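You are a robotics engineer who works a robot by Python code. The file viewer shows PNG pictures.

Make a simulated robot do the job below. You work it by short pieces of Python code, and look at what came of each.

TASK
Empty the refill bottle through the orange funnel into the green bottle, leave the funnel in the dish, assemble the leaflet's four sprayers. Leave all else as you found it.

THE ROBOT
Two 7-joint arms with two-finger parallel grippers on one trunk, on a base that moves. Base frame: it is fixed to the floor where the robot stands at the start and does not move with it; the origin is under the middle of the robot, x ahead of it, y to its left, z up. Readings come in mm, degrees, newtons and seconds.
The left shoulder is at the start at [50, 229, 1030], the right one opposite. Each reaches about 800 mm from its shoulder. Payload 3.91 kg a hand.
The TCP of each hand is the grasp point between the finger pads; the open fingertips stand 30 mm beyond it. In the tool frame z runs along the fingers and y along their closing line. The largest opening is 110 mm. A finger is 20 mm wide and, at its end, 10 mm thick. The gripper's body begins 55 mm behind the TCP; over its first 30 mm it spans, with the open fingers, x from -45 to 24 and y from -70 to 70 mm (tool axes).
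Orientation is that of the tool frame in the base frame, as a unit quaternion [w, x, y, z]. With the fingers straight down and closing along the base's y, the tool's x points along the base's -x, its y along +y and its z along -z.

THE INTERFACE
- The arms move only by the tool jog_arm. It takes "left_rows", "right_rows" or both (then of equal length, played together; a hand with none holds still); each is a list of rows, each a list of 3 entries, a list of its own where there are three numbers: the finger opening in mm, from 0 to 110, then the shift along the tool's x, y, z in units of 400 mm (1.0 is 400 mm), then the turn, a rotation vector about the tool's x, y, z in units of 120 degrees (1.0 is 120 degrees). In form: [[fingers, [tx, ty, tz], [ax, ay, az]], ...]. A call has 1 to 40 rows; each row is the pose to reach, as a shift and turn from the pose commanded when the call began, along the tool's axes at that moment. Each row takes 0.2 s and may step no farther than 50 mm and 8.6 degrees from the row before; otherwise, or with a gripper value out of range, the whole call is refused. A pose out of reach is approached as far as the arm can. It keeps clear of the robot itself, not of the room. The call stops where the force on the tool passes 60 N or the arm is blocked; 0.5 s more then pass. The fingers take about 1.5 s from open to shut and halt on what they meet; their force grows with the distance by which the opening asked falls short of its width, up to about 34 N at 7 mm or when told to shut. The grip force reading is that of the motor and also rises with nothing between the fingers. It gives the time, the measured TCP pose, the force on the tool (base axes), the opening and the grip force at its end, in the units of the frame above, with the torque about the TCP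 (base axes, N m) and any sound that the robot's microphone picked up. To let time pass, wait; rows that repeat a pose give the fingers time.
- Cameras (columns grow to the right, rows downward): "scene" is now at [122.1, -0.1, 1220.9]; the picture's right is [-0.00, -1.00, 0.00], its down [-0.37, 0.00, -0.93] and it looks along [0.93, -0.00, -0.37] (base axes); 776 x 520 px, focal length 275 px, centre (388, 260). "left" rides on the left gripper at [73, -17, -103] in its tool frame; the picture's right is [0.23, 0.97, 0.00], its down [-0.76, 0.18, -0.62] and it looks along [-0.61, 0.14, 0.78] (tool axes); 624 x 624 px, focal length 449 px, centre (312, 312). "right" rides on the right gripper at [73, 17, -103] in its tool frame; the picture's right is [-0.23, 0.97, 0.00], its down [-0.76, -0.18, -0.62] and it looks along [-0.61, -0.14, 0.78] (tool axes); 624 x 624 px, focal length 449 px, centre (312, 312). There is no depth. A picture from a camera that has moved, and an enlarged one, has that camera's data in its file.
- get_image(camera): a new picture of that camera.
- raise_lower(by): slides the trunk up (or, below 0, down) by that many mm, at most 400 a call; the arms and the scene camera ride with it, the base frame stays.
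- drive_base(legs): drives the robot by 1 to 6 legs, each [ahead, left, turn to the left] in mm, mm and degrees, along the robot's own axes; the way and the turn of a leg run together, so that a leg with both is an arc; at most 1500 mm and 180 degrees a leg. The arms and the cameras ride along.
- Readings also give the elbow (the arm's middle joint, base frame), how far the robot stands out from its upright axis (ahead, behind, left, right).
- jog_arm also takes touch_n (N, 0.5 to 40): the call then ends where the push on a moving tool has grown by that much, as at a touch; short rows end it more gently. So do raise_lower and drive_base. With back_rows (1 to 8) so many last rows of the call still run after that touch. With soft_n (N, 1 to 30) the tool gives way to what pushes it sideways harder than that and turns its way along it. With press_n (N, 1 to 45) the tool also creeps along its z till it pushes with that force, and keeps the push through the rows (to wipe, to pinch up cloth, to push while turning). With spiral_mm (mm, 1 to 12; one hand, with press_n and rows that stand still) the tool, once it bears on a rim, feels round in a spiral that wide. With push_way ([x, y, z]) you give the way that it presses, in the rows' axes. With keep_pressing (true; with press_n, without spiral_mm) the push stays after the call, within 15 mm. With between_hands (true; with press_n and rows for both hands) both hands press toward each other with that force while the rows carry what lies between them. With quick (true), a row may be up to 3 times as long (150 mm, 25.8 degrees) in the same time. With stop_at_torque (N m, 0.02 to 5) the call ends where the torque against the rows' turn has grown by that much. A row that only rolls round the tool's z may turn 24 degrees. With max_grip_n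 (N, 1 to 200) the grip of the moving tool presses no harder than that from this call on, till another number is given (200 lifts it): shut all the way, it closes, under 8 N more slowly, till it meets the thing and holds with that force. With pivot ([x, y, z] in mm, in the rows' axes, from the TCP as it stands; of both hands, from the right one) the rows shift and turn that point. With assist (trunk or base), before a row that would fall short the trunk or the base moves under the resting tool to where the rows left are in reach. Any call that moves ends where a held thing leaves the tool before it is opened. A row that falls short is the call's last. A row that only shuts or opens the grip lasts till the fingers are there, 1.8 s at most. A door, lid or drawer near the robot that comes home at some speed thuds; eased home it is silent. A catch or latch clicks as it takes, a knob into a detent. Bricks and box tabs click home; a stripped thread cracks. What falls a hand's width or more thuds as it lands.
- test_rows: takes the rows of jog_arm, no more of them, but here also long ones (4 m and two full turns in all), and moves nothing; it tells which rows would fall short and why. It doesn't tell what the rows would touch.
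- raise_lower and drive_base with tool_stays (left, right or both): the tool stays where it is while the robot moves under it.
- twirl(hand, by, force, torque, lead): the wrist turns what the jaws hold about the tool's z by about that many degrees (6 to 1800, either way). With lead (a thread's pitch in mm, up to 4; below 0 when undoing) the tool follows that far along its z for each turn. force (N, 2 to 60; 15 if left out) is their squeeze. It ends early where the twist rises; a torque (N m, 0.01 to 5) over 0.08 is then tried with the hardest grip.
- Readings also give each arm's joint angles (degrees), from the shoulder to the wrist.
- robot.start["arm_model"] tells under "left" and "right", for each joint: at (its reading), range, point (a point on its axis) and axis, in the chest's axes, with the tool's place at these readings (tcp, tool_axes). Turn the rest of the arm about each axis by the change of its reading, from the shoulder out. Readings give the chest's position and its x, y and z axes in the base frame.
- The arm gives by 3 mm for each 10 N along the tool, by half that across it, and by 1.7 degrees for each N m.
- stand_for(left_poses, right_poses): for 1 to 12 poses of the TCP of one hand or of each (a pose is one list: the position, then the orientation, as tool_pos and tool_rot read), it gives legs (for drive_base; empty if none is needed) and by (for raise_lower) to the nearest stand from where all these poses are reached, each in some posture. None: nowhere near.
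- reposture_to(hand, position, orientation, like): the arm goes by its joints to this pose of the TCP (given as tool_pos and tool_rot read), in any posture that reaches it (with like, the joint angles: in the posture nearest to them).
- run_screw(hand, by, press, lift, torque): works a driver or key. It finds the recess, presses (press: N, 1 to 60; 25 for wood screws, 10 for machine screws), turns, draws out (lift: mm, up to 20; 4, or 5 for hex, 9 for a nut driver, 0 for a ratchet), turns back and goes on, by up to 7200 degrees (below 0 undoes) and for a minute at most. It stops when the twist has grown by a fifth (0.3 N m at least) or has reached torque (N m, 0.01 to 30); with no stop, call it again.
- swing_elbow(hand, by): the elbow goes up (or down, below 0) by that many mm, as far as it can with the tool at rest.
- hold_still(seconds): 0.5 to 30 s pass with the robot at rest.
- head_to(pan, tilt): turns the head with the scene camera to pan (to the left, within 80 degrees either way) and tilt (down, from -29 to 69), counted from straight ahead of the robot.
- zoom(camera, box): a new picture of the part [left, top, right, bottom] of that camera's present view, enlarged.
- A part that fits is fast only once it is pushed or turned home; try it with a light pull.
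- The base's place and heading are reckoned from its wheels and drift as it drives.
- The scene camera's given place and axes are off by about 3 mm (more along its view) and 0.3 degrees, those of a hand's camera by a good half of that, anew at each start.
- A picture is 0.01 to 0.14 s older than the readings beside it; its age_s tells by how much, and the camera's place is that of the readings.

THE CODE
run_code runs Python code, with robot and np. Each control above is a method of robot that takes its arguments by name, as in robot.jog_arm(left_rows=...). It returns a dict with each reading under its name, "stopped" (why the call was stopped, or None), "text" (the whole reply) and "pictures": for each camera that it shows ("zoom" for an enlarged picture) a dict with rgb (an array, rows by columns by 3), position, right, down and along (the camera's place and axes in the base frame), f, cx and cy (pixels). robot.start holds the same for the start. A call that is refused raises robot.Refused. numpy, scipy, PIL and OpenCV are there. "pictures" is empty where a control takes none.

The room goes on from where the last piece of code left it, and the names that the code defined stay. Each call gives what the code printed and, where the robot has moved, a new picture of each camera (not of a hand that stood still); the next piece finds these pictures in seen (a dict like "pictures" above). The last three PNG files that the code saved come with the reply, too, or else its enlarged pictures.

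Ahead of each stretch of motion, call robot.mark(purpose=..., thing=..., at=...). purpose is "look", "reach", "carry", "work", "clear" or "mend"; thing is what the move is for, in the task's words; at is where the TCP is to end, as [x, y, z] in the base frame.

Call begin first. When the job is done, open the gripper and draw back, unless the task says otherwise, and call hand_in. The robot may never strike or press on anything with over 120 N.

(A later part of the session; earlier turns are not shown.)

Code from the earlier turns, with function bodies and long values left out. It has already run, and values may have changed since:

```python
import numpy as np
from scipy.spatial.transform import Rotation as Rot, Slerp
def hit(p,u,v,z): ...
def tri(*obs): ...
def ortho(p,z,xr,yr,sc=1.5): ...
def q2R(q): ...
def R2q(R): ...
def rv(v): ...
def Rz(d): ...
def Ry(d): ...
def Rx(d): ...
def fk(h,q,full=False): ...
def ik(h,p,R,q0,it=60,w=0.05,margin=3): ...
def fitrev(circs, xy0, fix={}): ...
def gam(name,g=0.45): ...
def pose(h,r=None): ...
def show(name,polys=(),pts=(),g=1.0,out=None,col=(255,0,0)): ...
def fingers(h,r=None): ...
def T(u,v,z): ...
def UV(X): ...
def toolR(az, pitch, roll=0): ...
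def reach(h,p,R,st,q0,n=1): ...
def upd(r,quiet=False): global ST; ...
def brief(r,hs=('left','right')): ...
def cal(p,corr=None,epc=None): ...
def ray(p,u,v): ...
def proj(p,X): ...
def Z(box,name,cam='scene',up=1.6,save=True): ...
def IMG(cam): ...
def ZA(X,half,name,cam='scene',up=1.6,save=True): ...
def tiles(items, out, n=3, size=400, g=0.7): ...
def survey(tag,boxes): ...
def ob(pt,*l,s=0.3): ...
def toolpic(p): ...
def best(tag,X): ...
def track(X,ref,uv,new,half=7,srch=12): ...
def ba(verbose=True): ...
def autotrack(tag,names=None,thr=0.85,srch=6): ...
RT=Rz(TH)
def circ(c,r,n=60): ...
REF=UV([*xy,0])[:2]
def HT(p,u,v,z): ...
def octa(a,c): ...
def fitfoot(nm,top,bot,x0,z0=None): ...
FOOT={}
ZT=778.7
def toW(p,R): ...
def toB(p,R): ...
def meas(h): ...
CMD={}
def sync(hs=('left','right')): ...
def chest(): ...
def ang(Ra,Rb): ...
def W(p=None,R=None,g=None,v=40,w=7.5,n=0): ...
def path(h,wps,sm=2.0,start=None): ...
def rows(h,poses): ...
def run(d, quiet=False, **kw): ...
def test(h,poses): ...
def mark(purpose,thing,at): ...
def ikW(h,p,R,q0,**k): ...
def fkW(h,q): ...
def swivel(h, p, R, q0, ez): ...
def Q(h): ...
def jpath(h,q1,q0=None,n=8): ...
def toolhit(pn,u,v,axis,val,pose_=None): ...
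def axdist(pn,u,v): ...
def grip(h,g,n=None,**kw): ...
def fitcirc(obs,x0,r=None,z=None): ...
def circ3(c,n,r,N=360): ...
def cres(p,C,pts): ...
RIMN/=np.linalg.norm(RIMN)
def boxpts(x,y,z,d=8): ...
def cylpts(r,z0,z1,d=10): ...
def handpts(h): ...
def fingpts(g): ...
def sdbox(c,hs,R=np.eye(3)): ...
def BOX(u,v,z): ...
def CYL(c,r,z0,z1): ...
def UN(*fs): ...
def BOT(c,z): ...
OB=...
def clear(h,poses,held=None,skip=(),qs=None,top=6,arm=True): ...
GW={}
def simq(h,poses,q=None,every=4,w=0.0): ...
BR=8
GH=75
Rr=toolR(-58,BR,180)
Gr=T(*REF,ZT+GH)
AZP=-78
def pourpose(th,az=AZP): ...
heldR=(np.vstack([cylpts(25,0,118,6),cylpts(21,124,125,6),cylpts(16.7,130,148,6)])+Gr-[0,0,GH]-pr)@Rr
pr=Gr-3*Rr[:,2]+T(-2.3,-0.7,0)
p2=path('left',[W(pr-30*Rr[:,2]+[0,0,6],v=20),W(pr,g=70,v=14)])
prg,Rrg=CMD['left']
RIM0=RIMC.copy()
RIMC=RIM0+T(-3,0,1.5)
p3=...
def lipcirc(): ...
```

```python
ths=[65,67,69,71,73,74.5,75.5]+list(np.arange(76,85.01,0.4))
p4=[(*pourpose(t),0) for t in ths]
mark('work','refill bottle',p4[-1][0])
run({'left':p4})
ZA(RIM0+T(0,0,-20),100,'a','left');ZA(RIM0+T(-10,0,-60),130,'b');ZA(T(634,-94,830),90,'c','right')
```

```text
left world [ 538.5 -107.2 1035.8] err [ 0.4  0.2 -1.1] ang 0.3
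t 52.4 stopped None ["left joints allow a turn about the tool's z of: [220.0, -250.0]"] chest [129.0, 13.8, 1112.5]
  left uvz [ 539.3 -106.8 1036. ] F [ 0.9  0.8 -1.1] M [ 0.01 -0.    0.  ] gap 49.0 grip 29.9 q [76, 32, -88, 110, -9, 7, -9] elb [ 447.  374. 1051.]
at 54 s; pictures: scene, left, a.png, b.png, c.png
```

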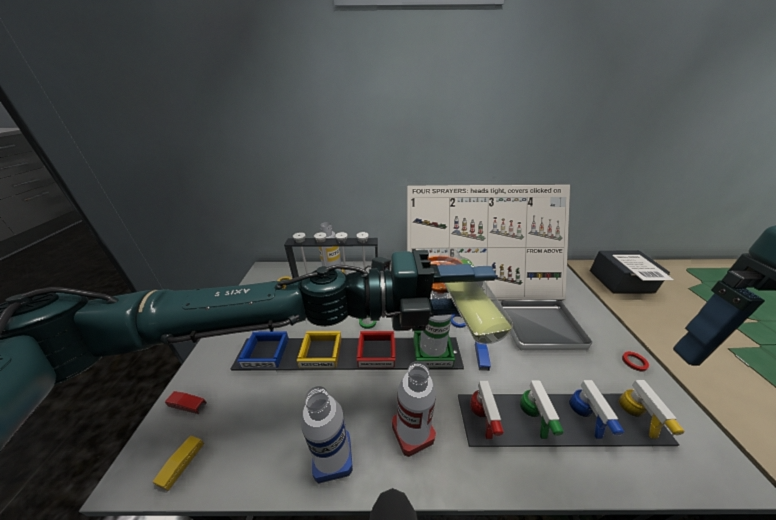

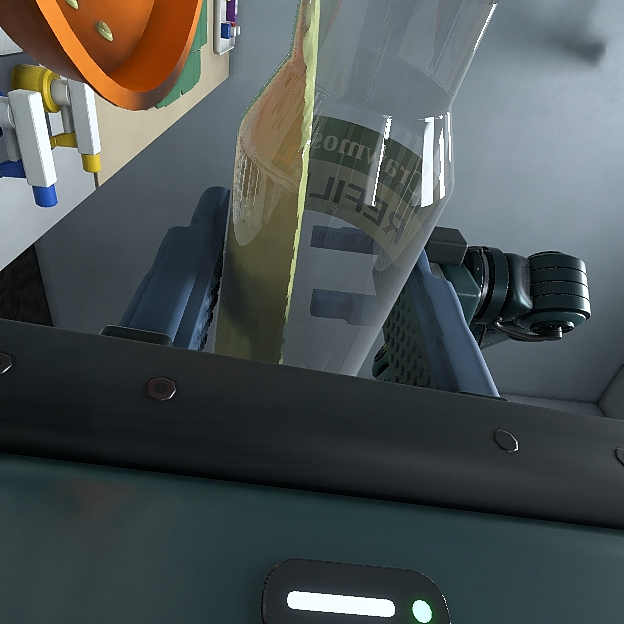

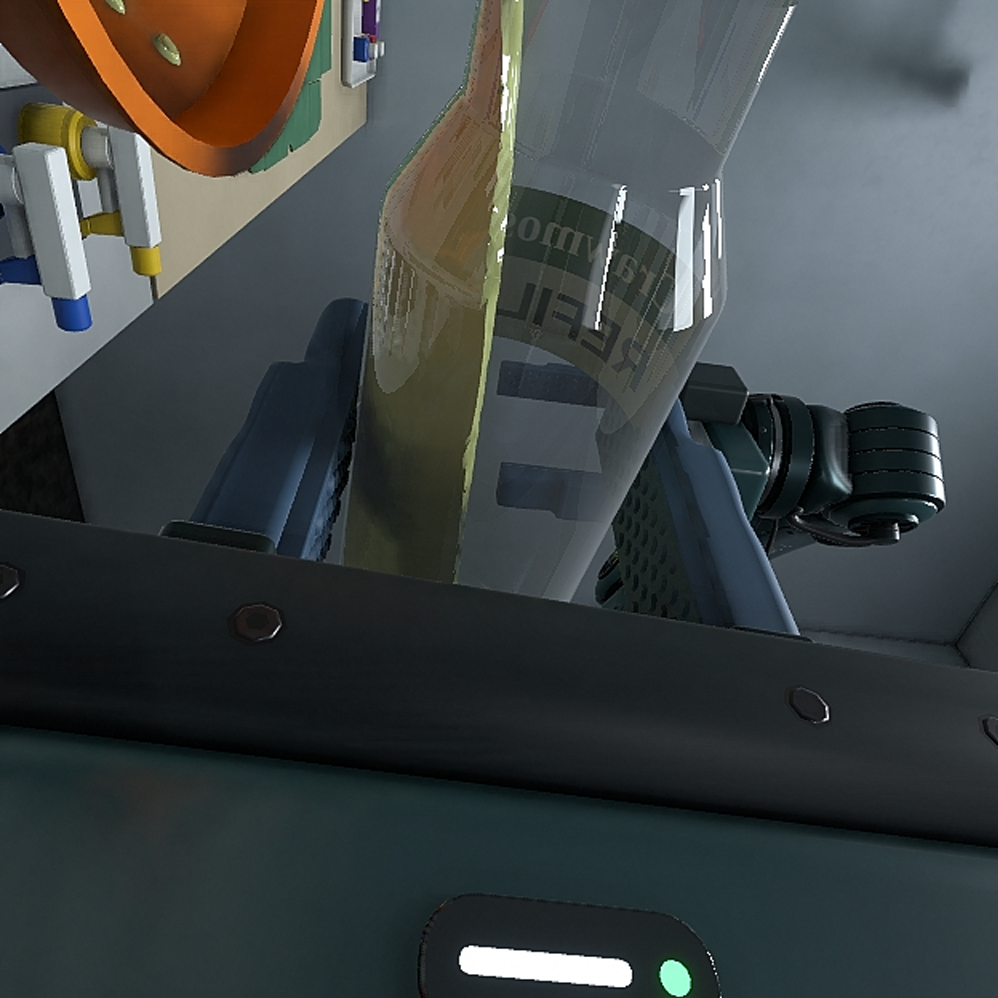

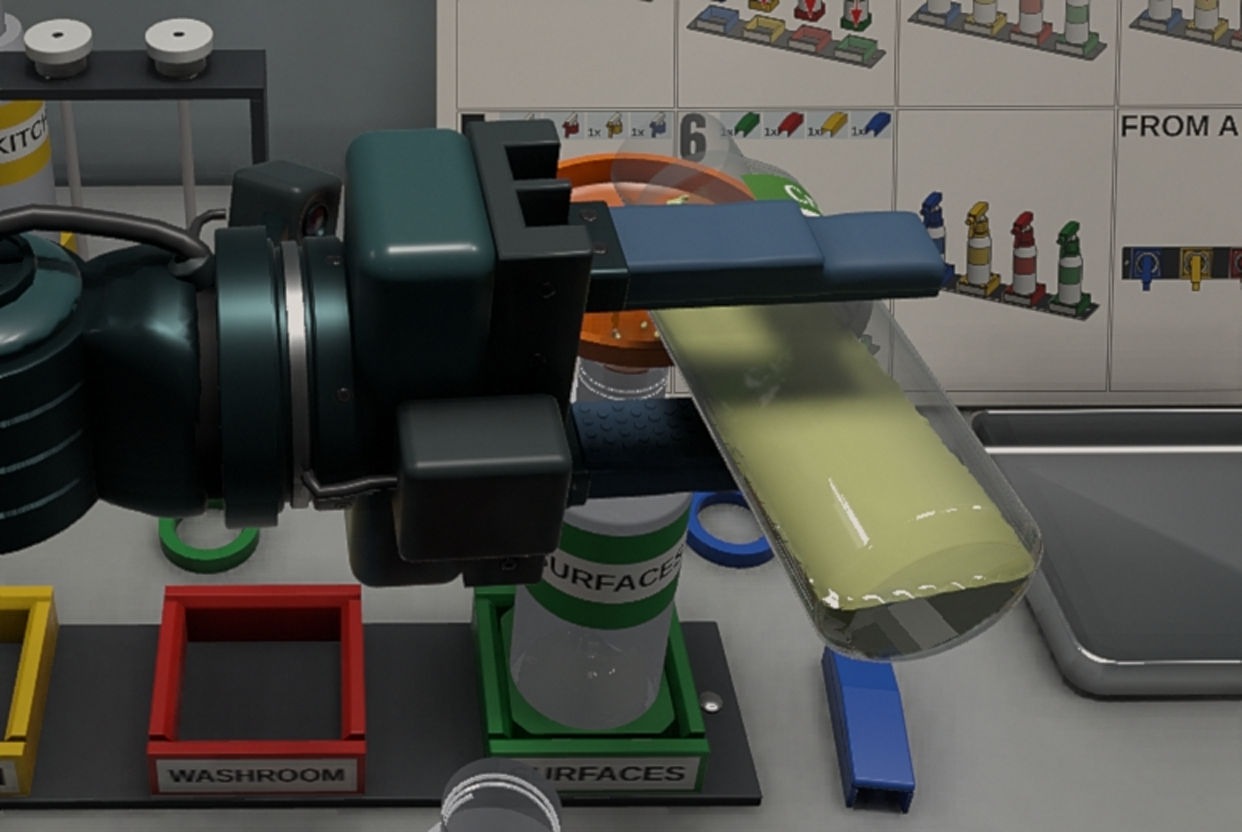

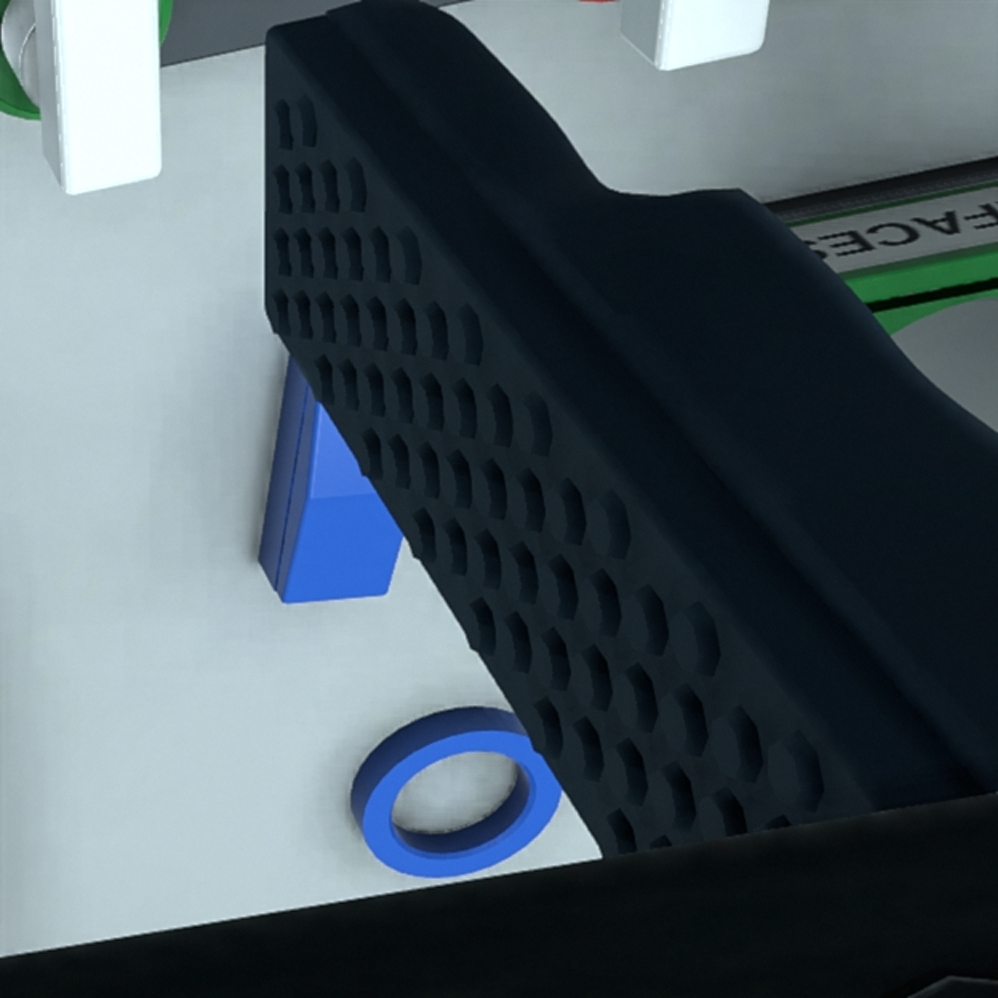

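```python
ths=list(np.arange(85.4,100.01,0.4))
p4=[(*pourpose(t),0) for t in ths]
mark('work','refill bottle',p4[-1][0])
run({'left':p4})
a=IMG('left');ZA(RIM0+T(-10,0,-70),140,'b')
```

```text
left world [ 545.9 -105.8 1049.3] err [-0.2 -0.2 -0. ] ang 0.3
t 61.9 stopped None ["left joints allow a turn about the tool's z of: [230.0, -240.0]"] chest [128.9, 13.8, 1112.5]
  left uvz [ 546.3 -105.3 1050. ] F [0.2 0.3 0. ] M [ 0.05 -0.02  0.02] gap 48.6 grip 28.3 q [77, 32, -87, 109, -2, 8, -1] elb [ 449.  375. 1052.]
at 62 s; pictures: scene, left, b.png
```

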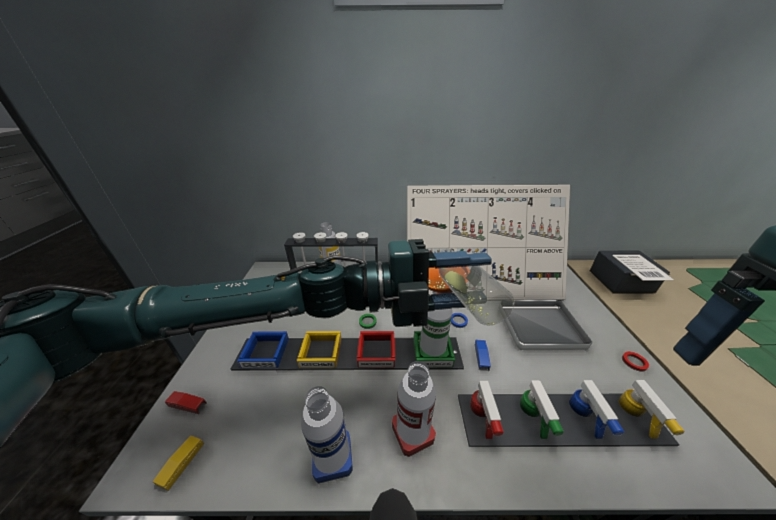

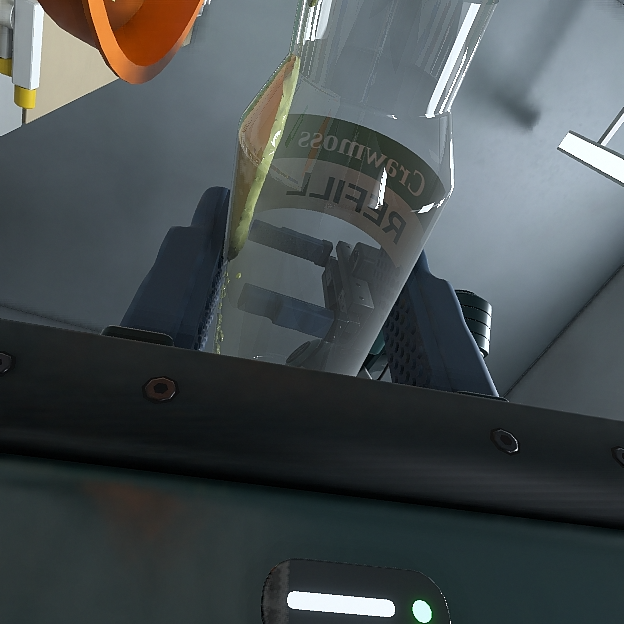

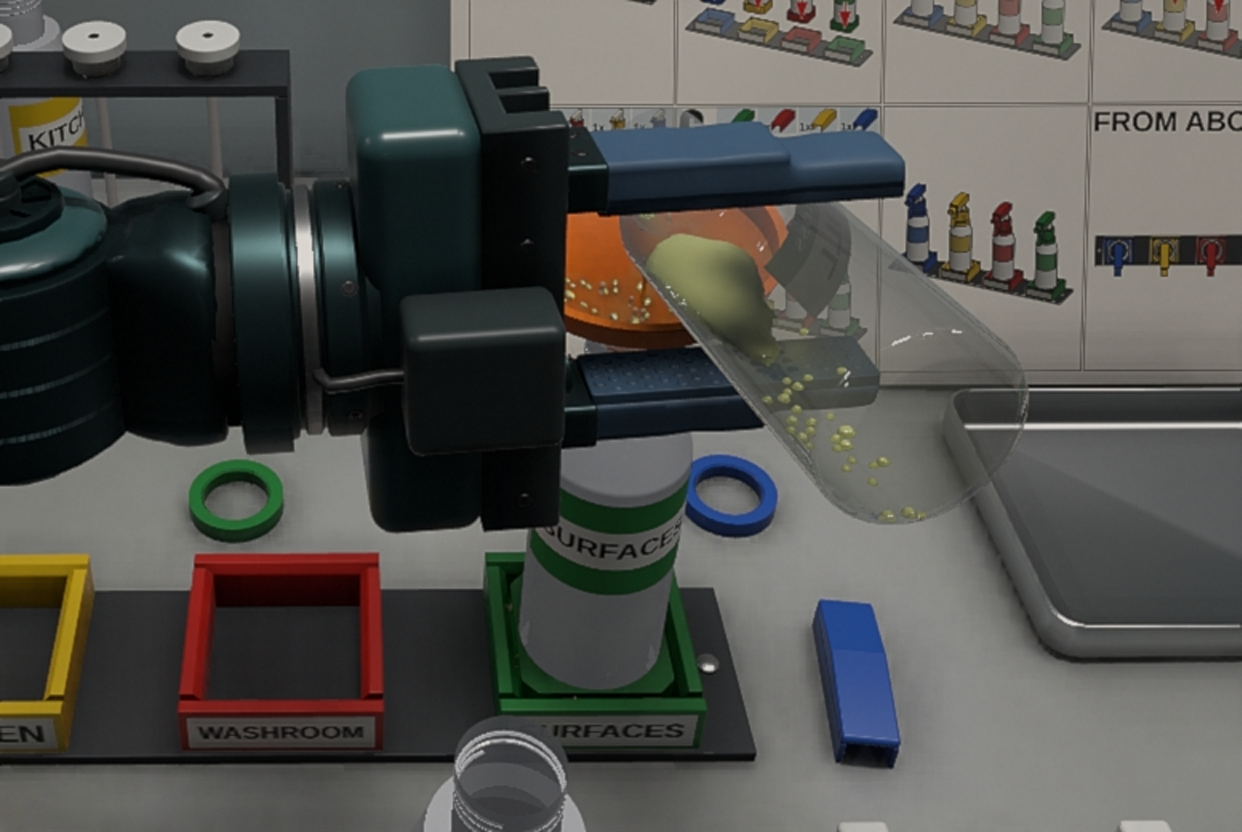

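```python
ZA(T(634,-94,815),55,'a');ZA(RIM0+T(0,0,-15),50,'b');Z([0,0,330,330],'c','left')
show('b',[circ3(RIM0,RIMN,46.3)]);show('c',[circ3(RIMC,RIMN,46.3)]);gam('a',0.6)
```

```text
at 66 s; pictures: b.png, c.png, a.png
```

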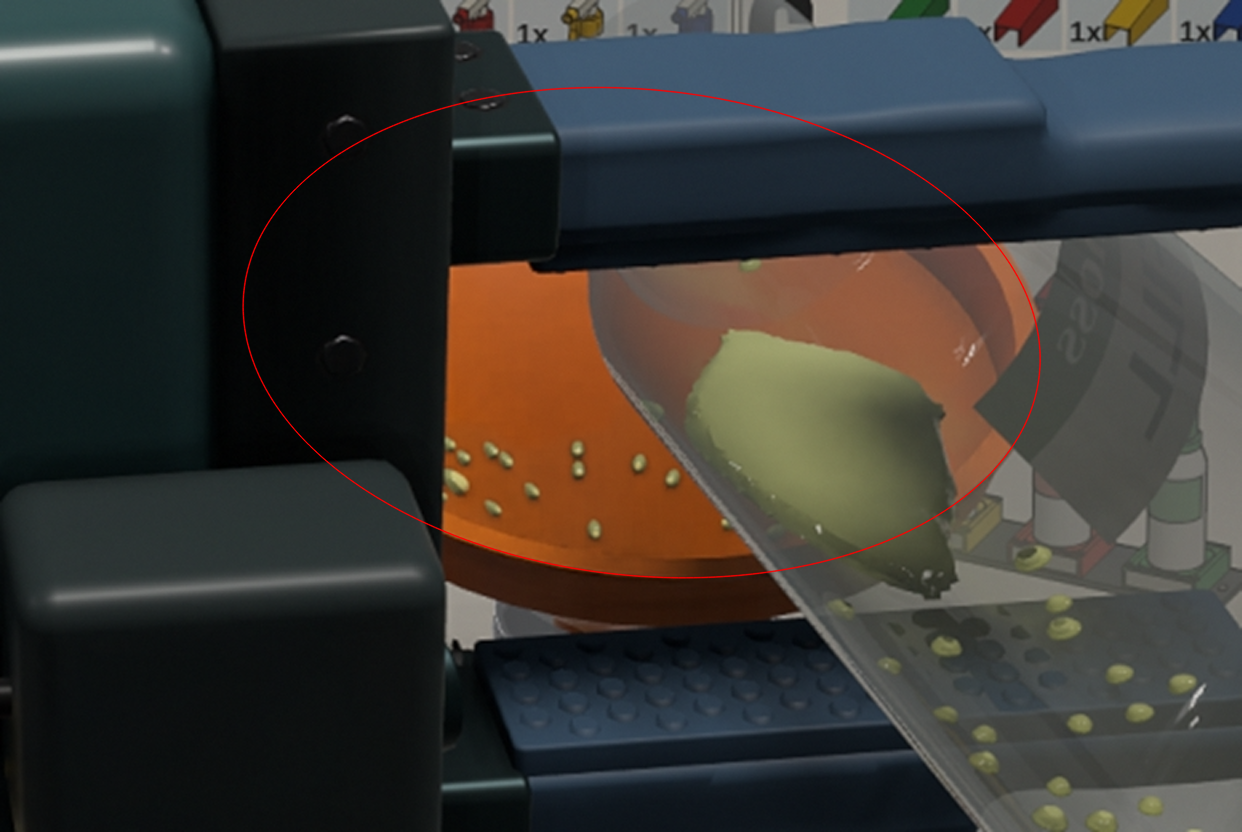

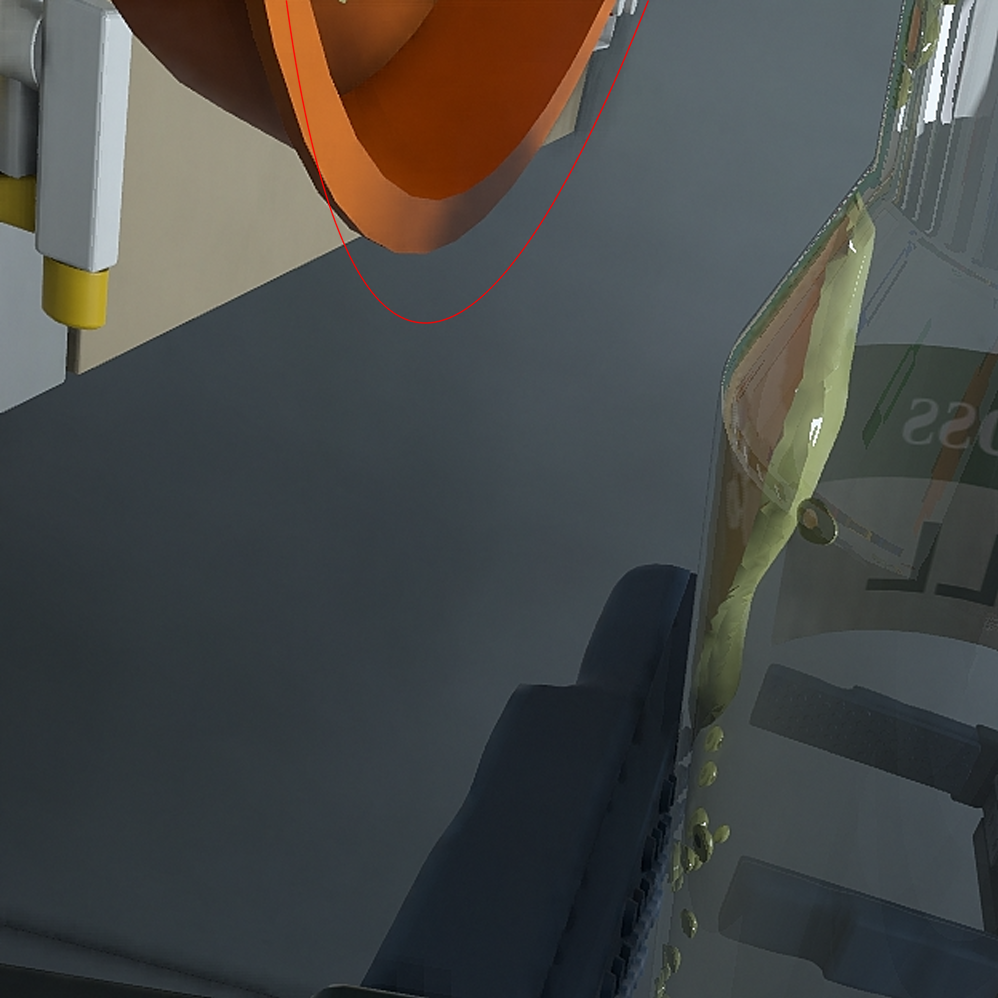

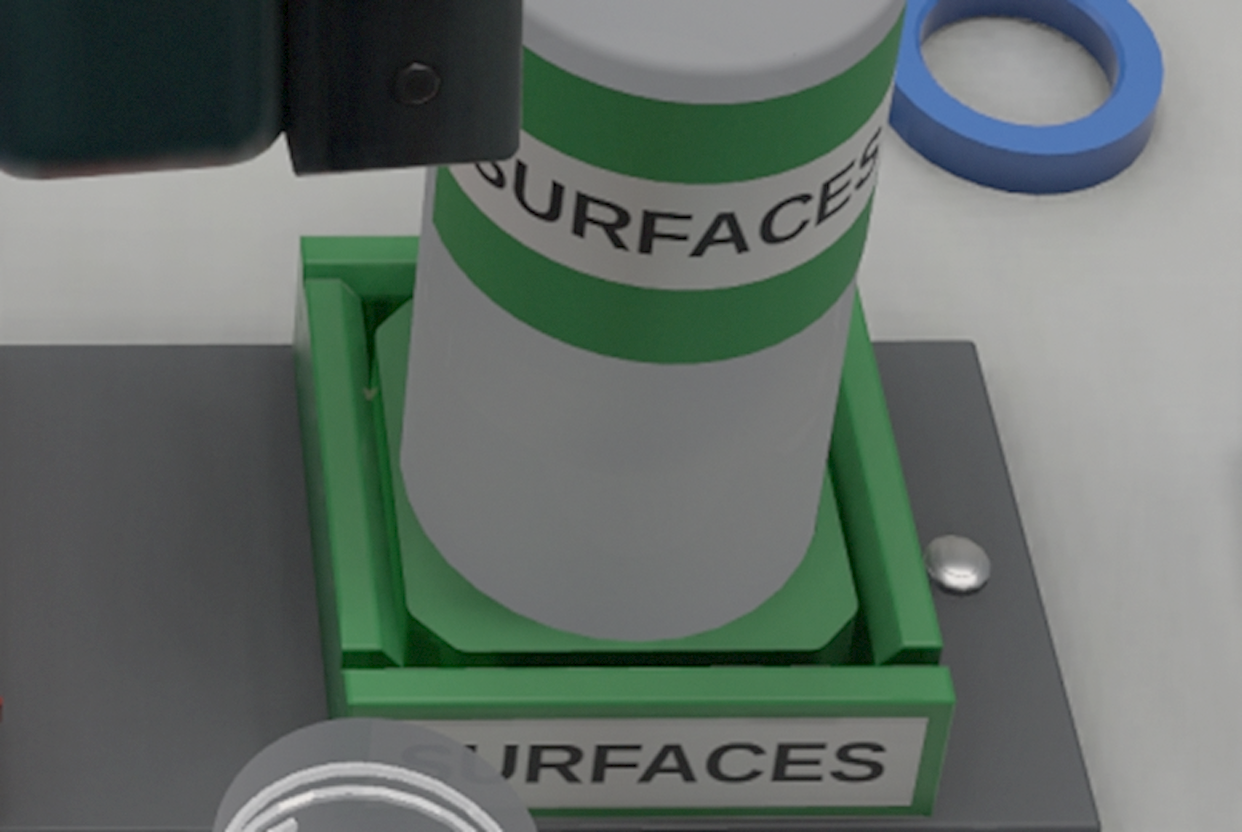

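```python
def pp2(t):
    p,R=pourpose(t);return p-[0,0,np.interp(t,[100,120,145],[0,4,8])],R
ths=list(np.arange(101,145.1,1.25))
p4=[(*pp2(t),0) for t in ths]
clear('left',p4,held=heldR,skip=('refill',),arm=False)
mark('work','refill bottle',p4[-1][0])
run({'left':p4})
upd(robot.hold_still(seconds=3),True)
ZA(RIM0+T(-20,0,40),110,'b');Z([130,0,530,400],'c','left')
```

```text
clear: [(1, 'held-funnel', 35), (34, 'fing-funnel', 0), (35, 'hand-funnel', 12), (45, 'hand-red', 0), (47, 'held-green', 35), (69, 'fing-red', 0)] q end [ 77.  32. -87. 109.  -2.   8.  -1.]
left world [ 592.2  -95.8 1076.9] err [-0.2  0.1  1.1] ang 0.3
t 74.2 stopped None ["left joints allow a turn about the tool's z of: [270.0, -190.0]"] chest [129.0, 13.8, 1112.5]
  left uvz [ 593.4  -95.4 1077.9] F [ 0.   0.3 -0.9] M [-0.01  0.01 -0.01] gap 48.6 grip 29.0 q [79, 31, -87, 102, 20, 13, 25] elb [ 450.  371. 1062.]
at 78 s; pictures: scene, left, b.png, c.png
```

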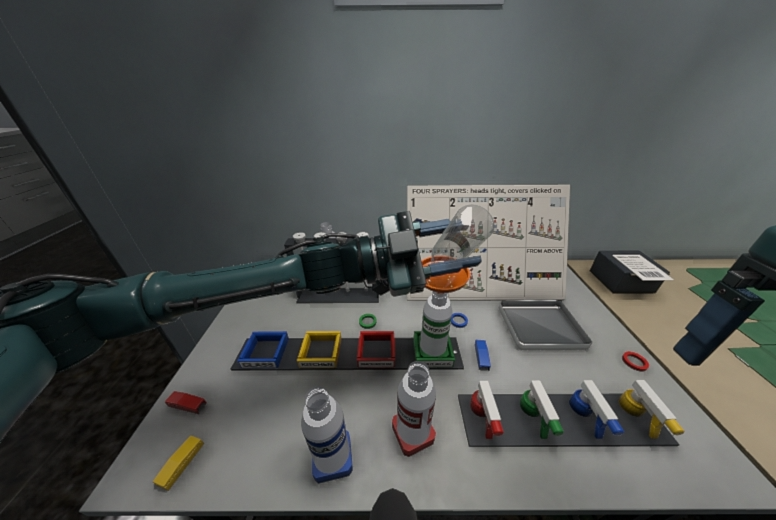

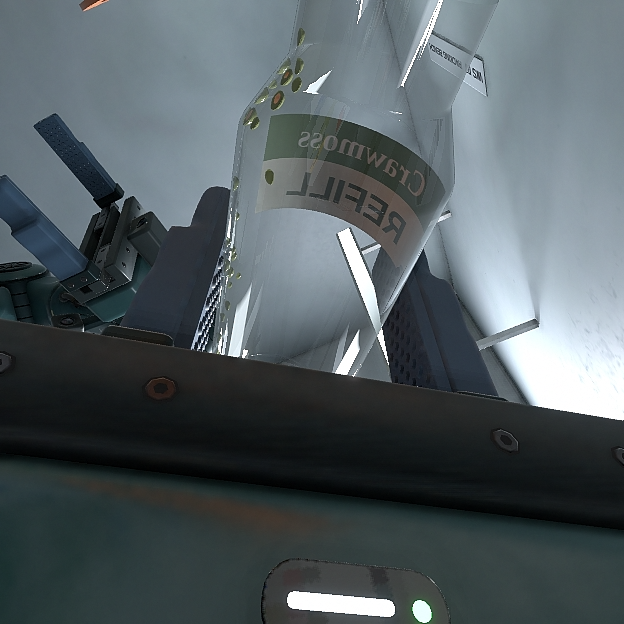

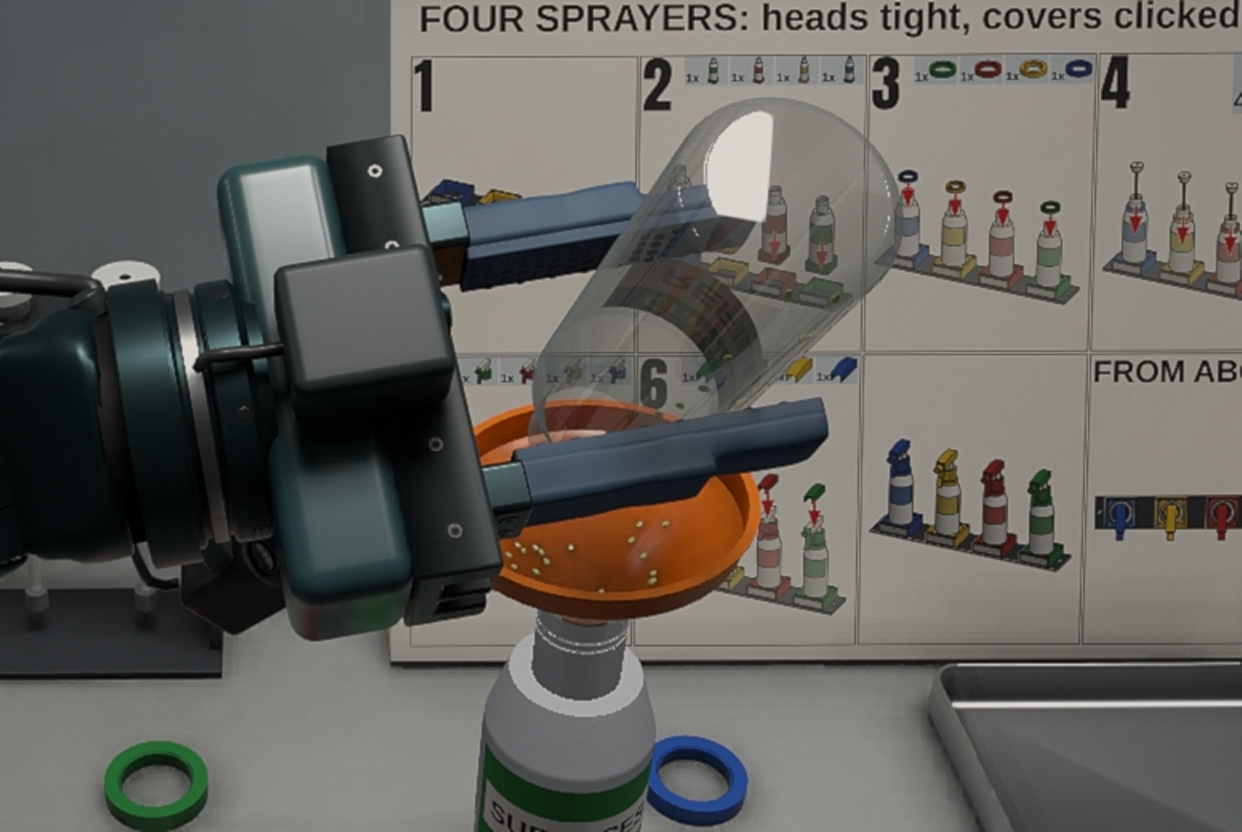

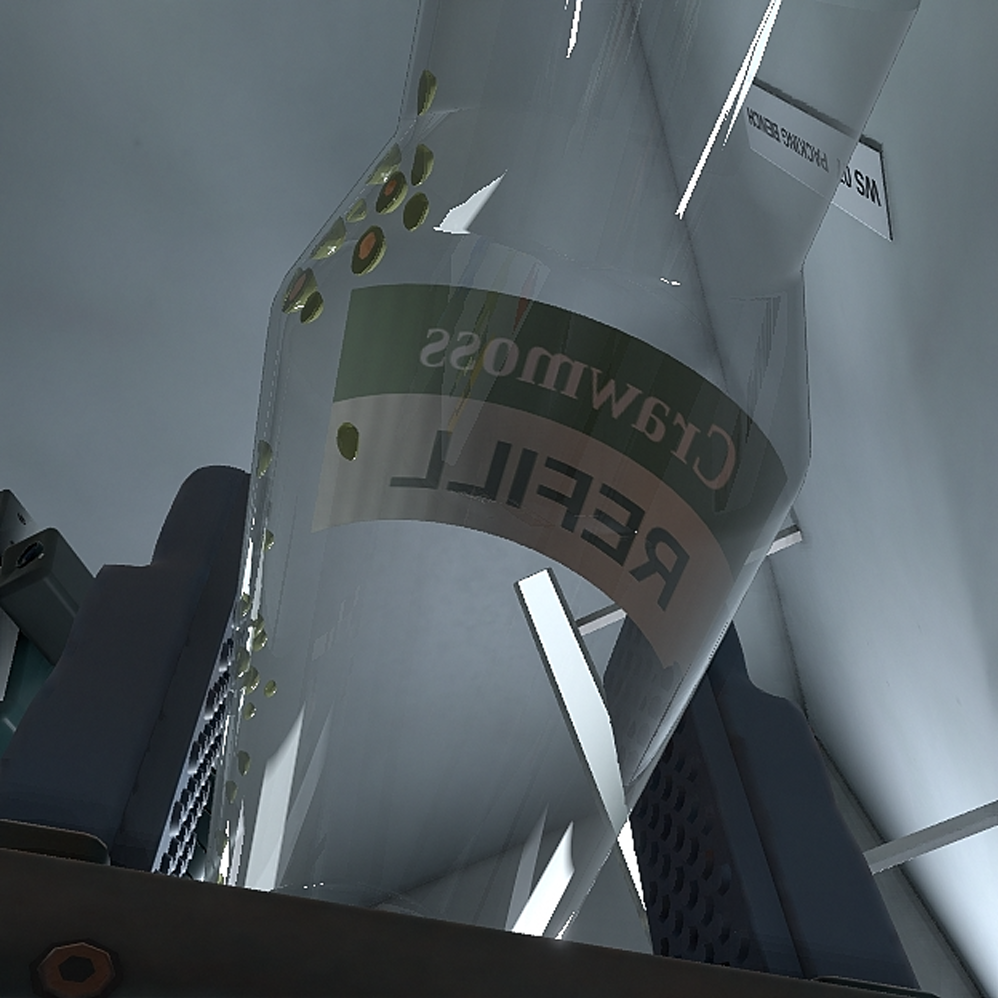

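```python
Rb=toolR(-64,BR,180);Gb=prg+Rrg@np.array([0,0,3.])+T(5,-5,0);pb=Gb-3*Rb[:,2]
wps=[W(pourpose(t)[0]+[0,0,dz],pourpose(t)[1],w=6.5) for t,dz in ((120,6),(95,12),(70,14),(48,8))]
wps+=[W(T(520,30,1078),toolR(-74,BR,180-22),v=36),W(T(515,190,1066),toolR(-68,BR,180-4),v=38),W(pb+T(0,0,110),Rb,v=34),W(pb+T(0,0,8),v=26)]
p5=path('left',wps,sm=2.5);print(len(p5))
clear('left',p5[:-4],held=heldR,skip=('refill',));t=test('left',p5)
assert 'every row' in t
mark('carry','refill bottle',pb)
run({'left':p5})
r=run({'left':path('left',[W(pb+T(0,0,-4),v=3)],sm=1)},touch_n=3)
```

```text
34
clear: [(2, 'held-funnel', 0), (25, 'hand-funnel', 13), (27, 'fing-funnel', 13), (34, 'held-red', 17), (48, 'hand-red', 10), (48, 'held-green', 0)] q end [  62.   97.  -99.  128.   14.   34. -136.]
test: every row is in reach
left world [461.9 232.  863. ] err [-0.9  0.3  1.4] ang 0.3
t 85.0 stopped None ["left joints allow a turn about the tool's z of: [20.0, -320.0]"] chest [129.4, 12.9, 1108.2]
  left uvz [461.6 232.5 862.9] F [ 0.  -0.6 -0.2] M [-0.05 -0.    0.01] gap 48.6 grip 28.4 q [60, 89, -108, 120, 23, 37, -151] elb [ 199.  539. 1089.]
left world [461.6 230.5 853.8] err [-1.2 -1.3  4.2] ang 0.3
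t 86.7 stopped stopped in row 6 (left hand): the force on the tool changed by as much as was asked; the commanded pose now lies on the row's line, as far along as the tool got ["left joints allow a turn about the tool's z of: [10.0, -330.0]", "stopped in row 6 (left hand): the force on the tool changed by as much as was asked; the commanded pose now lies on the row's line, as far along as the tool got"] chest [129.1, 13.0, 1113.0]
  left uvz [461.4 230.  855. ] F [-0.3  1.2  0.3] M [-0.02 -0.01 -0.03] gap 48.6 grip 27.3 q [58, 87, -108, 117, 25, 38, -154] elb [ 209.  538. 1086.]
at 87 s; pictures: scene, left
```

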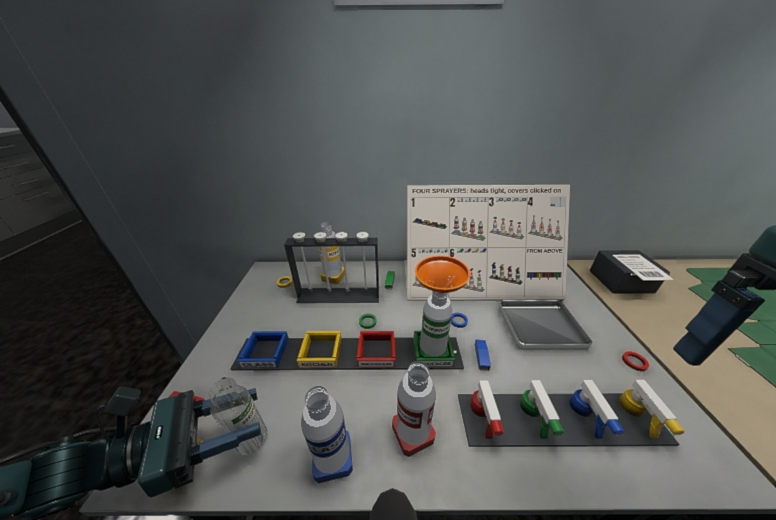

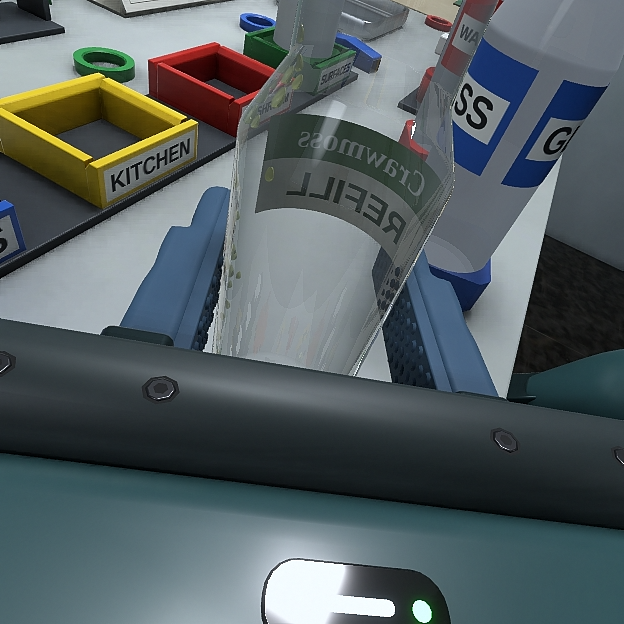

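```python
GW['left']=0;REF=REF+[5,-5];OB['refill']=CYL(REF,26,ZT,927)
ZA(RIM0+[0,0,-15],60,'b');show('b',[circ3(RIM0,RIMN,46.3)])
p,R=CMD['left']
NB=np.array([*FOOT['blue'][:2]])
Rbl=toolR(0,90,0)
pl=[(p,R,62),(p,R,76)]+path('left',[W(p-45*R[:,2]+[0,0,25],g=90,v=22),W(T(425,290,1010),toolR(-60,40,150),g=90),W(T(450,230,1060),toolR(-45,75,70),g=60)],sm=2.5)
pl=[(a,b,max(c,76) if i in (2,3,4,5) else c) for i,(a,b,c) in enumerate(pl)]
print(len(pl));clear('left',pl);simq('left',pl,w=0.01);test('left',pl)
Rq=toolR(90,60,180);pq=RIM0+T(-1.5,0,0)-16*Rq[:,2]
preq=pq-55*Rq[:,2]
prr=path('right',[W(T(560,-200,1095),toolR(60,72,130)),W(preq,Rq,110)],sm=3);print(len(prr));clear('right',prr);q=simq('right',prr,w=0.01);test('right',prr)
Rq2=Rot.from_rotvec(RT@np.array([-1,0,0])*np.radians(64.3)).as_matrix()@Rq
print(UV(Rq2[:,2]),UV(Rq2@Rq.T@[0,0,-1]))
pd=T(709.5,-333.5,ZT+2+41.7)-16*Rq2[:,2]
pp=path('right',[W(pq),W(pq+[0,0,75]),W(T(700,-330,990)),W(pd+[0,0,30],Rq2),W(pd)],start=(preq,Rq));simq('right',pp,q,w=0.01);test('right',prr+pp)
```

```text
27
clear: [(-33, 'ik-err', 17), (1, 'fing-refill', 0), (23, 'hand-ycov', 1), (28, 'hand-refill', 0), (39, 'hand-table', 1), (55, 'hand-rcov', 1)] q end [  5. 144.   8. 135. -36.  48.  97.]
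0 [462. 230. 854.] [  57.   87. -108.  118.   25.   38. -155.] elb [ 210.  537. 1088.] e 0 0
4 [449. 257. 875.] [  55.   94. -104.  119.   19.   42. -148.] elb [ 179.  539. 1109.] e 0 0
8 [433. 280. 949.] [ 47. 113. -79. 134.  -3.  31. -97.] elb [ 109.  521. 1187.] e 0 0
12 [ 427.  286. 1013.] [ 28. 133. -45. 140.  -7.  32. -53.] elb [ 101.  465. 1297.] e 0 0
16 [ 434.  268. 1028.] [ 19. 144. -30. 141.  -4.  24. -18.] elb [ 117.  419. 1350.] e 31 4
20 [ 441.  251. 1043.] [ 16. 144. -11. 141. -33.  30.  51.] elb [ 131.  414. 1357.] e 22 3
24 [ 449.  234. 1057.] [  7. 144.   5. 137. -37.  45.  91.] elb [ 172.  409. 1366.] e 0 0
26 [ 450.  230. 1060.] [  4. 144.   8. 135. -36.  48.  97.] elb [ 181.  409. 1365.] e 0 0
test: left hand would fall short: row 17, 18, 19, 20 (row 17: joint 4 at its end (1 is at the shoulder); short by 7.0 mm and 7.0 degrees; another posture of the arm reaches the last pose; with assist the robot looks for a place from which the rows are in reach)
17
clear: [(-3, 'ik-err', 15), (31, 'fing-funnel', 16), (84, 'fing-green', 16), (101, 'hand-funnel', 16), (130, 'fing-red', 16), (155, 'hand-green', 16)] q end [-50. 144.  52.  89. -32.  62. -59.]
0 [ 418. -345. 1085.] [  12.  113.   12.  126.  -57.   95. -141.] elb [ 172. -514. 1238.] e 0 0
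4 [ 466. -296. 1088.] [  -4.  125.   21.  120.  -48.   80. -121.] elb [ 211. -481. 1293.] e 0 0
8 [ 523. -238. 1092.] [-16. 136.  27. 113. -39.  66. -95.] elb [ 258. -440. 1328.] e 0 0
12 [ 585. -174. 1084.] [-30. 144.  35. 102. -32.  59. -73.] elb [ 324. -403. 1327.] e 0 0
16 [ 628. -127. 1064.] [-50. 144.  52.  89. -32.  62. -59.] elb [ 387. -400. 1270.] e 2 0
test: every row is in reach
[ 0.   -0.56 -0.83] [ 0.   -0.9  -0.43]
0 [ 628. -122. 1055.] [-52. 144.  53.  90. -34.  61. -58.] elb [ 392. -400. 1264.] e 2 0
4 [ 635. -121. 1080.] [-55. 143.  62.  86. -38.  68. -54.] elb [ 398. -401. 1253.] e 0 0
8 [ 676. -254. 1023.] [-62. 135.  56.  72. -38.  75. -75.] elb [ 390. -436. 1213.] e 0 0
12 [ 702. -329.  966.] [-62. 142.  38.  61. -35.  73. -87.] elb [ 411. -410. 1218.] e 0 0
16 [ 706. -326.  910.] [-63. 144.  42.  68. -67.  71. -64.] elb [ 417. -402. 1217.] e 50 7
20 [ 709. -324.  845.] [-63. 144.  39.  71. -86.  75. -46.] elb [ 416. -402. 1217.] e 141 19
21 [ 710. -324.  836.] [-63. 144.  39.  71. -86.  74. -45.] elb [ 416. -402. 1216.] e 148 20
test: right hand would fall short: row 34, 35, 36, 37, 38, 39 (row 34: joint 1, 2 at its end (1 is at the shoulder); short by 12.0 mm and 6.0 degrees; another posture of the arm reaches the last pose; with assist the robot looks for a place from which the rows are in reach)
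at 87 s; pictures: scene, b.png
```

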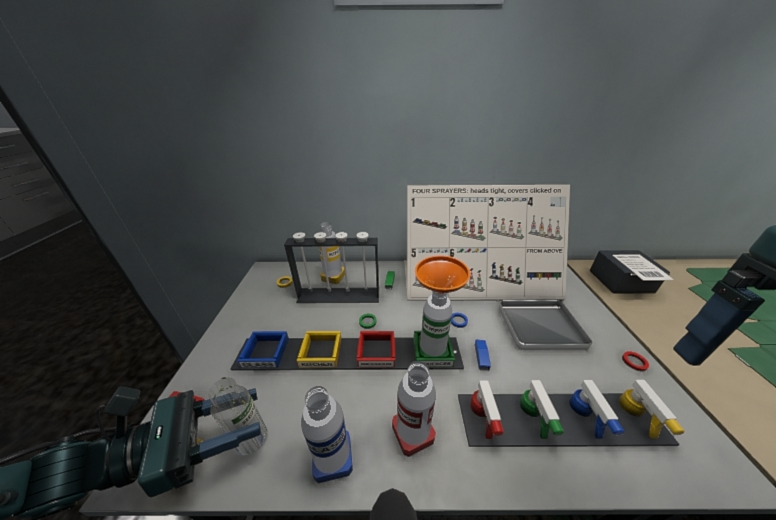

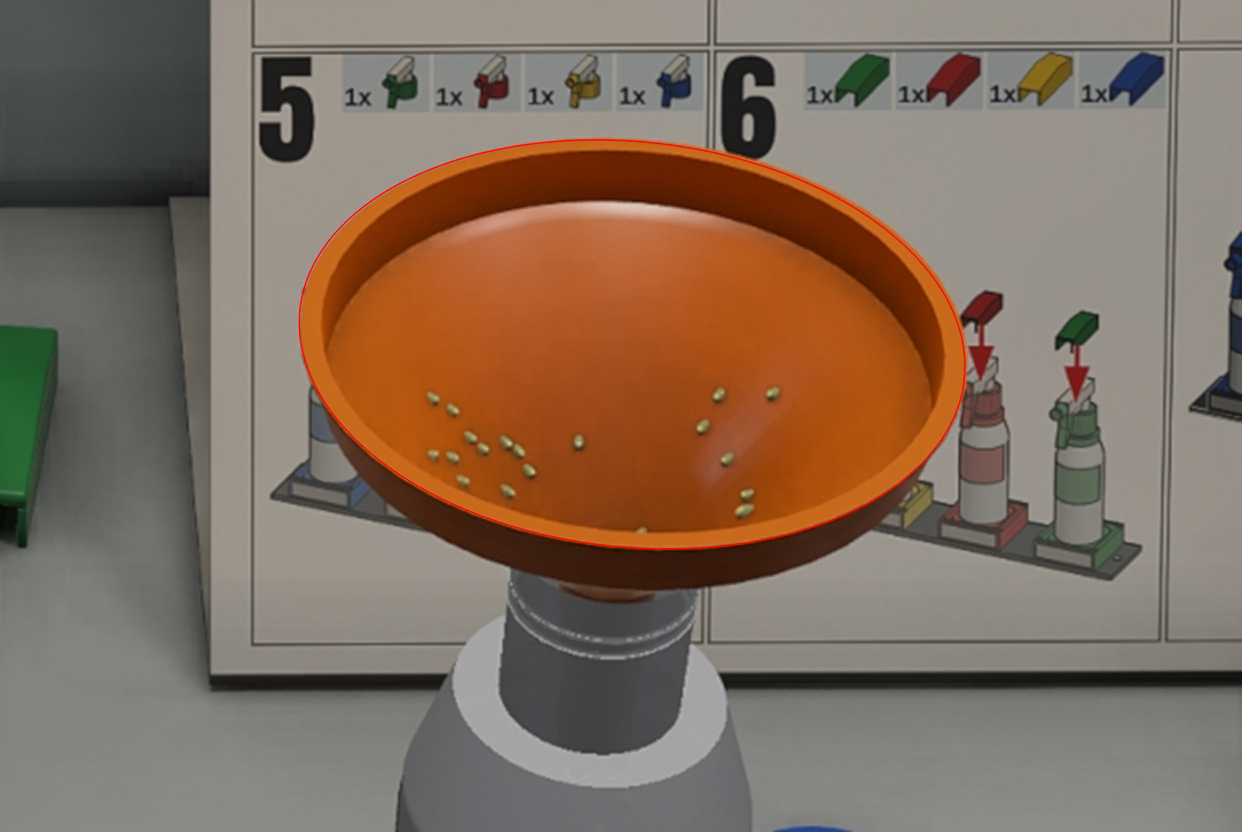

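```python
p,R=CMD['left']
mark('clear','refill bottle',p+[0,0,95])
grip('left',92)
upd(robot.raise_lower(by=95));sync()
qq=swivel('right',preq,Rq,np.array([95,60,-105,85,-70,80,-50.]),1210)
qs=[Q('right')+(qq-Q('right'))*t for t in np.linspace(0,1,21)]
jpath('right',qq);clear('right',[(*fkW('right',q)[:2],110) for q in qs],qs=qs)
simq('right',pp,qq)
pl=path('left',[W(T(500,260,1010),toolR(-62,25,165),g=80),W(T(520,230,1060),toolR(-55,65,95),g=60),W(T(455,130,1030),toolR(0,90,0),g=52)],sm=3)
print(len(pl));clear('left',pl);simq('left',pl);test('left',pl)
```

```text
left world [461.7 230.6 853.8] err [ 0.1  0.2 -0. ] ang 0.1
t 87.7 stopped None ["left joints allow a turn about the tool's z of: [10.0, -330.0]"] chest [129.1, 13.0, 1113.1]
  left uvz [461.4 230.1 855. ] F [-0.2 -0.2 -0.3] M [-0.   -0.01  0.02] gap 92.4 grip 0.1 q [58, 87, -108, 117, 25, 38, -154] elb [ 208.  535. 1088.]
t 89.4 stopped None [] chest [129.2, 12.8, 1208.1]
  left uvz [461.6 231.7 947.8] F [-0.2 -0.5 -0.4] M [-0.01  0.   -0.02] gap 92.4 grip 0.1 q [55, 86, -106, 117, 25, 38, -154] elb [ 205.  537. 1182.]
  right uvz [ 416.  -346.9 1178.3] F [-0.6  0.4  0.4] M [-0.05  0.02 -0.03] gap 110.0 grip 0.0 q [13, 112, 11, 127, -58, 96, -142] elb [ 173. -520. 1326.]
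q [ 90.  44. -87.  93. -69.  71. -44.] err 0.0 elbow [ 415. -433. 1210.] wrist [ 628. -222. 1228.]
  tcp [ 417. -347. 1179.] z [-0. -0. -1.] cam [ 344. -330. 1282.] elb [ 171. -517. 1328.]
  tcp [ 438. -356. 1162.] z [ 0.05  0.19 -0.98] cam [ 368. -339. 1267.] elb [ 170. -532. 1281.]
  tcp [ 465. -353. 1141.] z [ 0.09  0.36 -0.93] cam [ 403. -339. 1251.] elb [ 184. -539. 1237.]
  tcp [ 497. -335. 1120.] z [ 0.1   0.49 -0.86] cam [ 446. -329. 1237.] elb [ 211. -539. 1200.]
  tcp [ 529. -303. 1102.] z [ 0.09  0.58 -0.81] cam [ 492. -305. 1224.] elb [ 249. -531. 1173.]
  tcp [ 560. -260. 1088.] z [ 0.05  0.63 -0.78] cam [ 539. -268. 1214.] elb [ 293. -516. 1161.]
  tcp [ 587. -212. 1078.] z [ 0.02  0.63 -0.78] cam [ 581. -219. 1205.] elb [ 338. -494. 1163.]
  tcp [ 609. -165. 1070.] z [-0.01  0.59 -0.81] cam [ 616. -166. 1197.] elb [ 380. -466. 1180.]
  tcp [ 628. -127. 1064.] z [-0.    0.5  -0.87] cam [ 645. -115. 1190.] elb [ 415. -433. 1210.]
clear: [(31, 'fing-funnel', 20), (84, 'fing-green', 20), (101, 'hand-funnel', 20), (130, 'fing-red', 20), (155, 'hand-green', 20), (192, 'fing-heads', 19)] q end [ 90.  44. -87.  93. -69.  71. -44.]
0 [ 628. -122. 1055.] [ 89.  44. -87.  93. -70.  70. -44.] elb [ 417. -431. 1207.] e 0 0
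4 [ 635. -121. 1080.] [ 92.  43. -86.  91. -68.  73. -44.] elb [ 421. -426. 1217.] e 0 0
8 [ 676. -254. 1023.] [ 85.  50. -86.  74. -65.  78. -69.] elb [ 394. -454. 1191.] e 0 0
12 [ 702. -329.  966.] [ 84.  46. -91.  60. -74.  79. -79.] elb [ 408. -439. 1183.] e 0 0
16 [ 706. -326.  910.] [  85.   36. -104.   63.  -96.   78.  -61.] elb [ 439. -399. 1182.] e 0 0
20 [ 709. -324.  845.] [  79.   21. -115.   51. -109.   81.  -51.] elb [ 468. -327. 1144.] e 0 0
21 [ 710. -324.  836.] [  78.   21. -115.   49. -109.   80.  -51.] elb [ 468. -322. 1137.] e 0 0
38
clear: [(-250, 'ik-err', 35), (21, 'fing-refill', 0), (23, 'fore-blue', 34), (29, 'fore-refill', 31), (37, 'hand-refill', 0), (44, 'fing-blue', 36)] q end [  32.  -20.  -32.  141. -161.  112.  169.]
0 [464. 233. 951.] [  56.   87. -105.  118.   24.   37. -152.] elb [ 207.  537. 1185.] e 0 0
4 [ 498.  256. 1008.] [ 61.  95. -88. 126. -25.  25. -73.] elb [ 174.  539. 1213.] e 0 0
8 [ 508.  248. 1029.] [ 53.  94. -68. 133. -79.  29.  13.] elb [ 182.  539. 1218.] e 0 0
12 [ 515.  238. 1047.] [ 59.  84. -60. 134. -92.  56.  61.] elb [ 229.  535. 1192.] e 0 0
16 [ 517.  225. 1058.] [ 66.  73. -58. 130. -92.  76.  93.] elb [ 285.  519. 1174.] e 0 0
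20 [ 504.  206. 1053.] [  67.   67.  -60.  135. -100.   83.  133.] elb [ 311.  507. 1165.] e 0 0
24 [ 491.  186. 1047.] [  67.   58.  -60.  137. -105.   95.  169.] elb [ 349.  483. 1149.] e 0 1
28 [ 479.  167. 1041.] [  45.   33.  -36.  139. -120.  112.  169.] elb [ 382.  387. 1032.] e 58 33
32 [ 466.  147. 1035.] [  43.   -6.  -24.  141. -161.  112.  169.] elb [403. 185. 995.] e 227 70
36 [ 456.  131. 1030.] [  33.  -20.  -32.  141. -161.  112.  169.] elb [350. 112. 975.] e 250 91
37 [ 455.  130. 1030.] [  32.  -20.  -32.  141. -161.  112.  169.] elb [346. 112. 972.] e 248 91
test: left hand would fall short: row 27, 28, 29, 30, 31, 32, 33, 34, 35, 36, 37, 38 (row 27: joint 6, 7 at its end (1 is at the shoulder); short by 7.0 mm and 8.0 degrees; another posture of the arm reaches the last pose; with assist the robot looks for a place from which the rows are in reach)
at 89 s; pictures: scene, right, left
```

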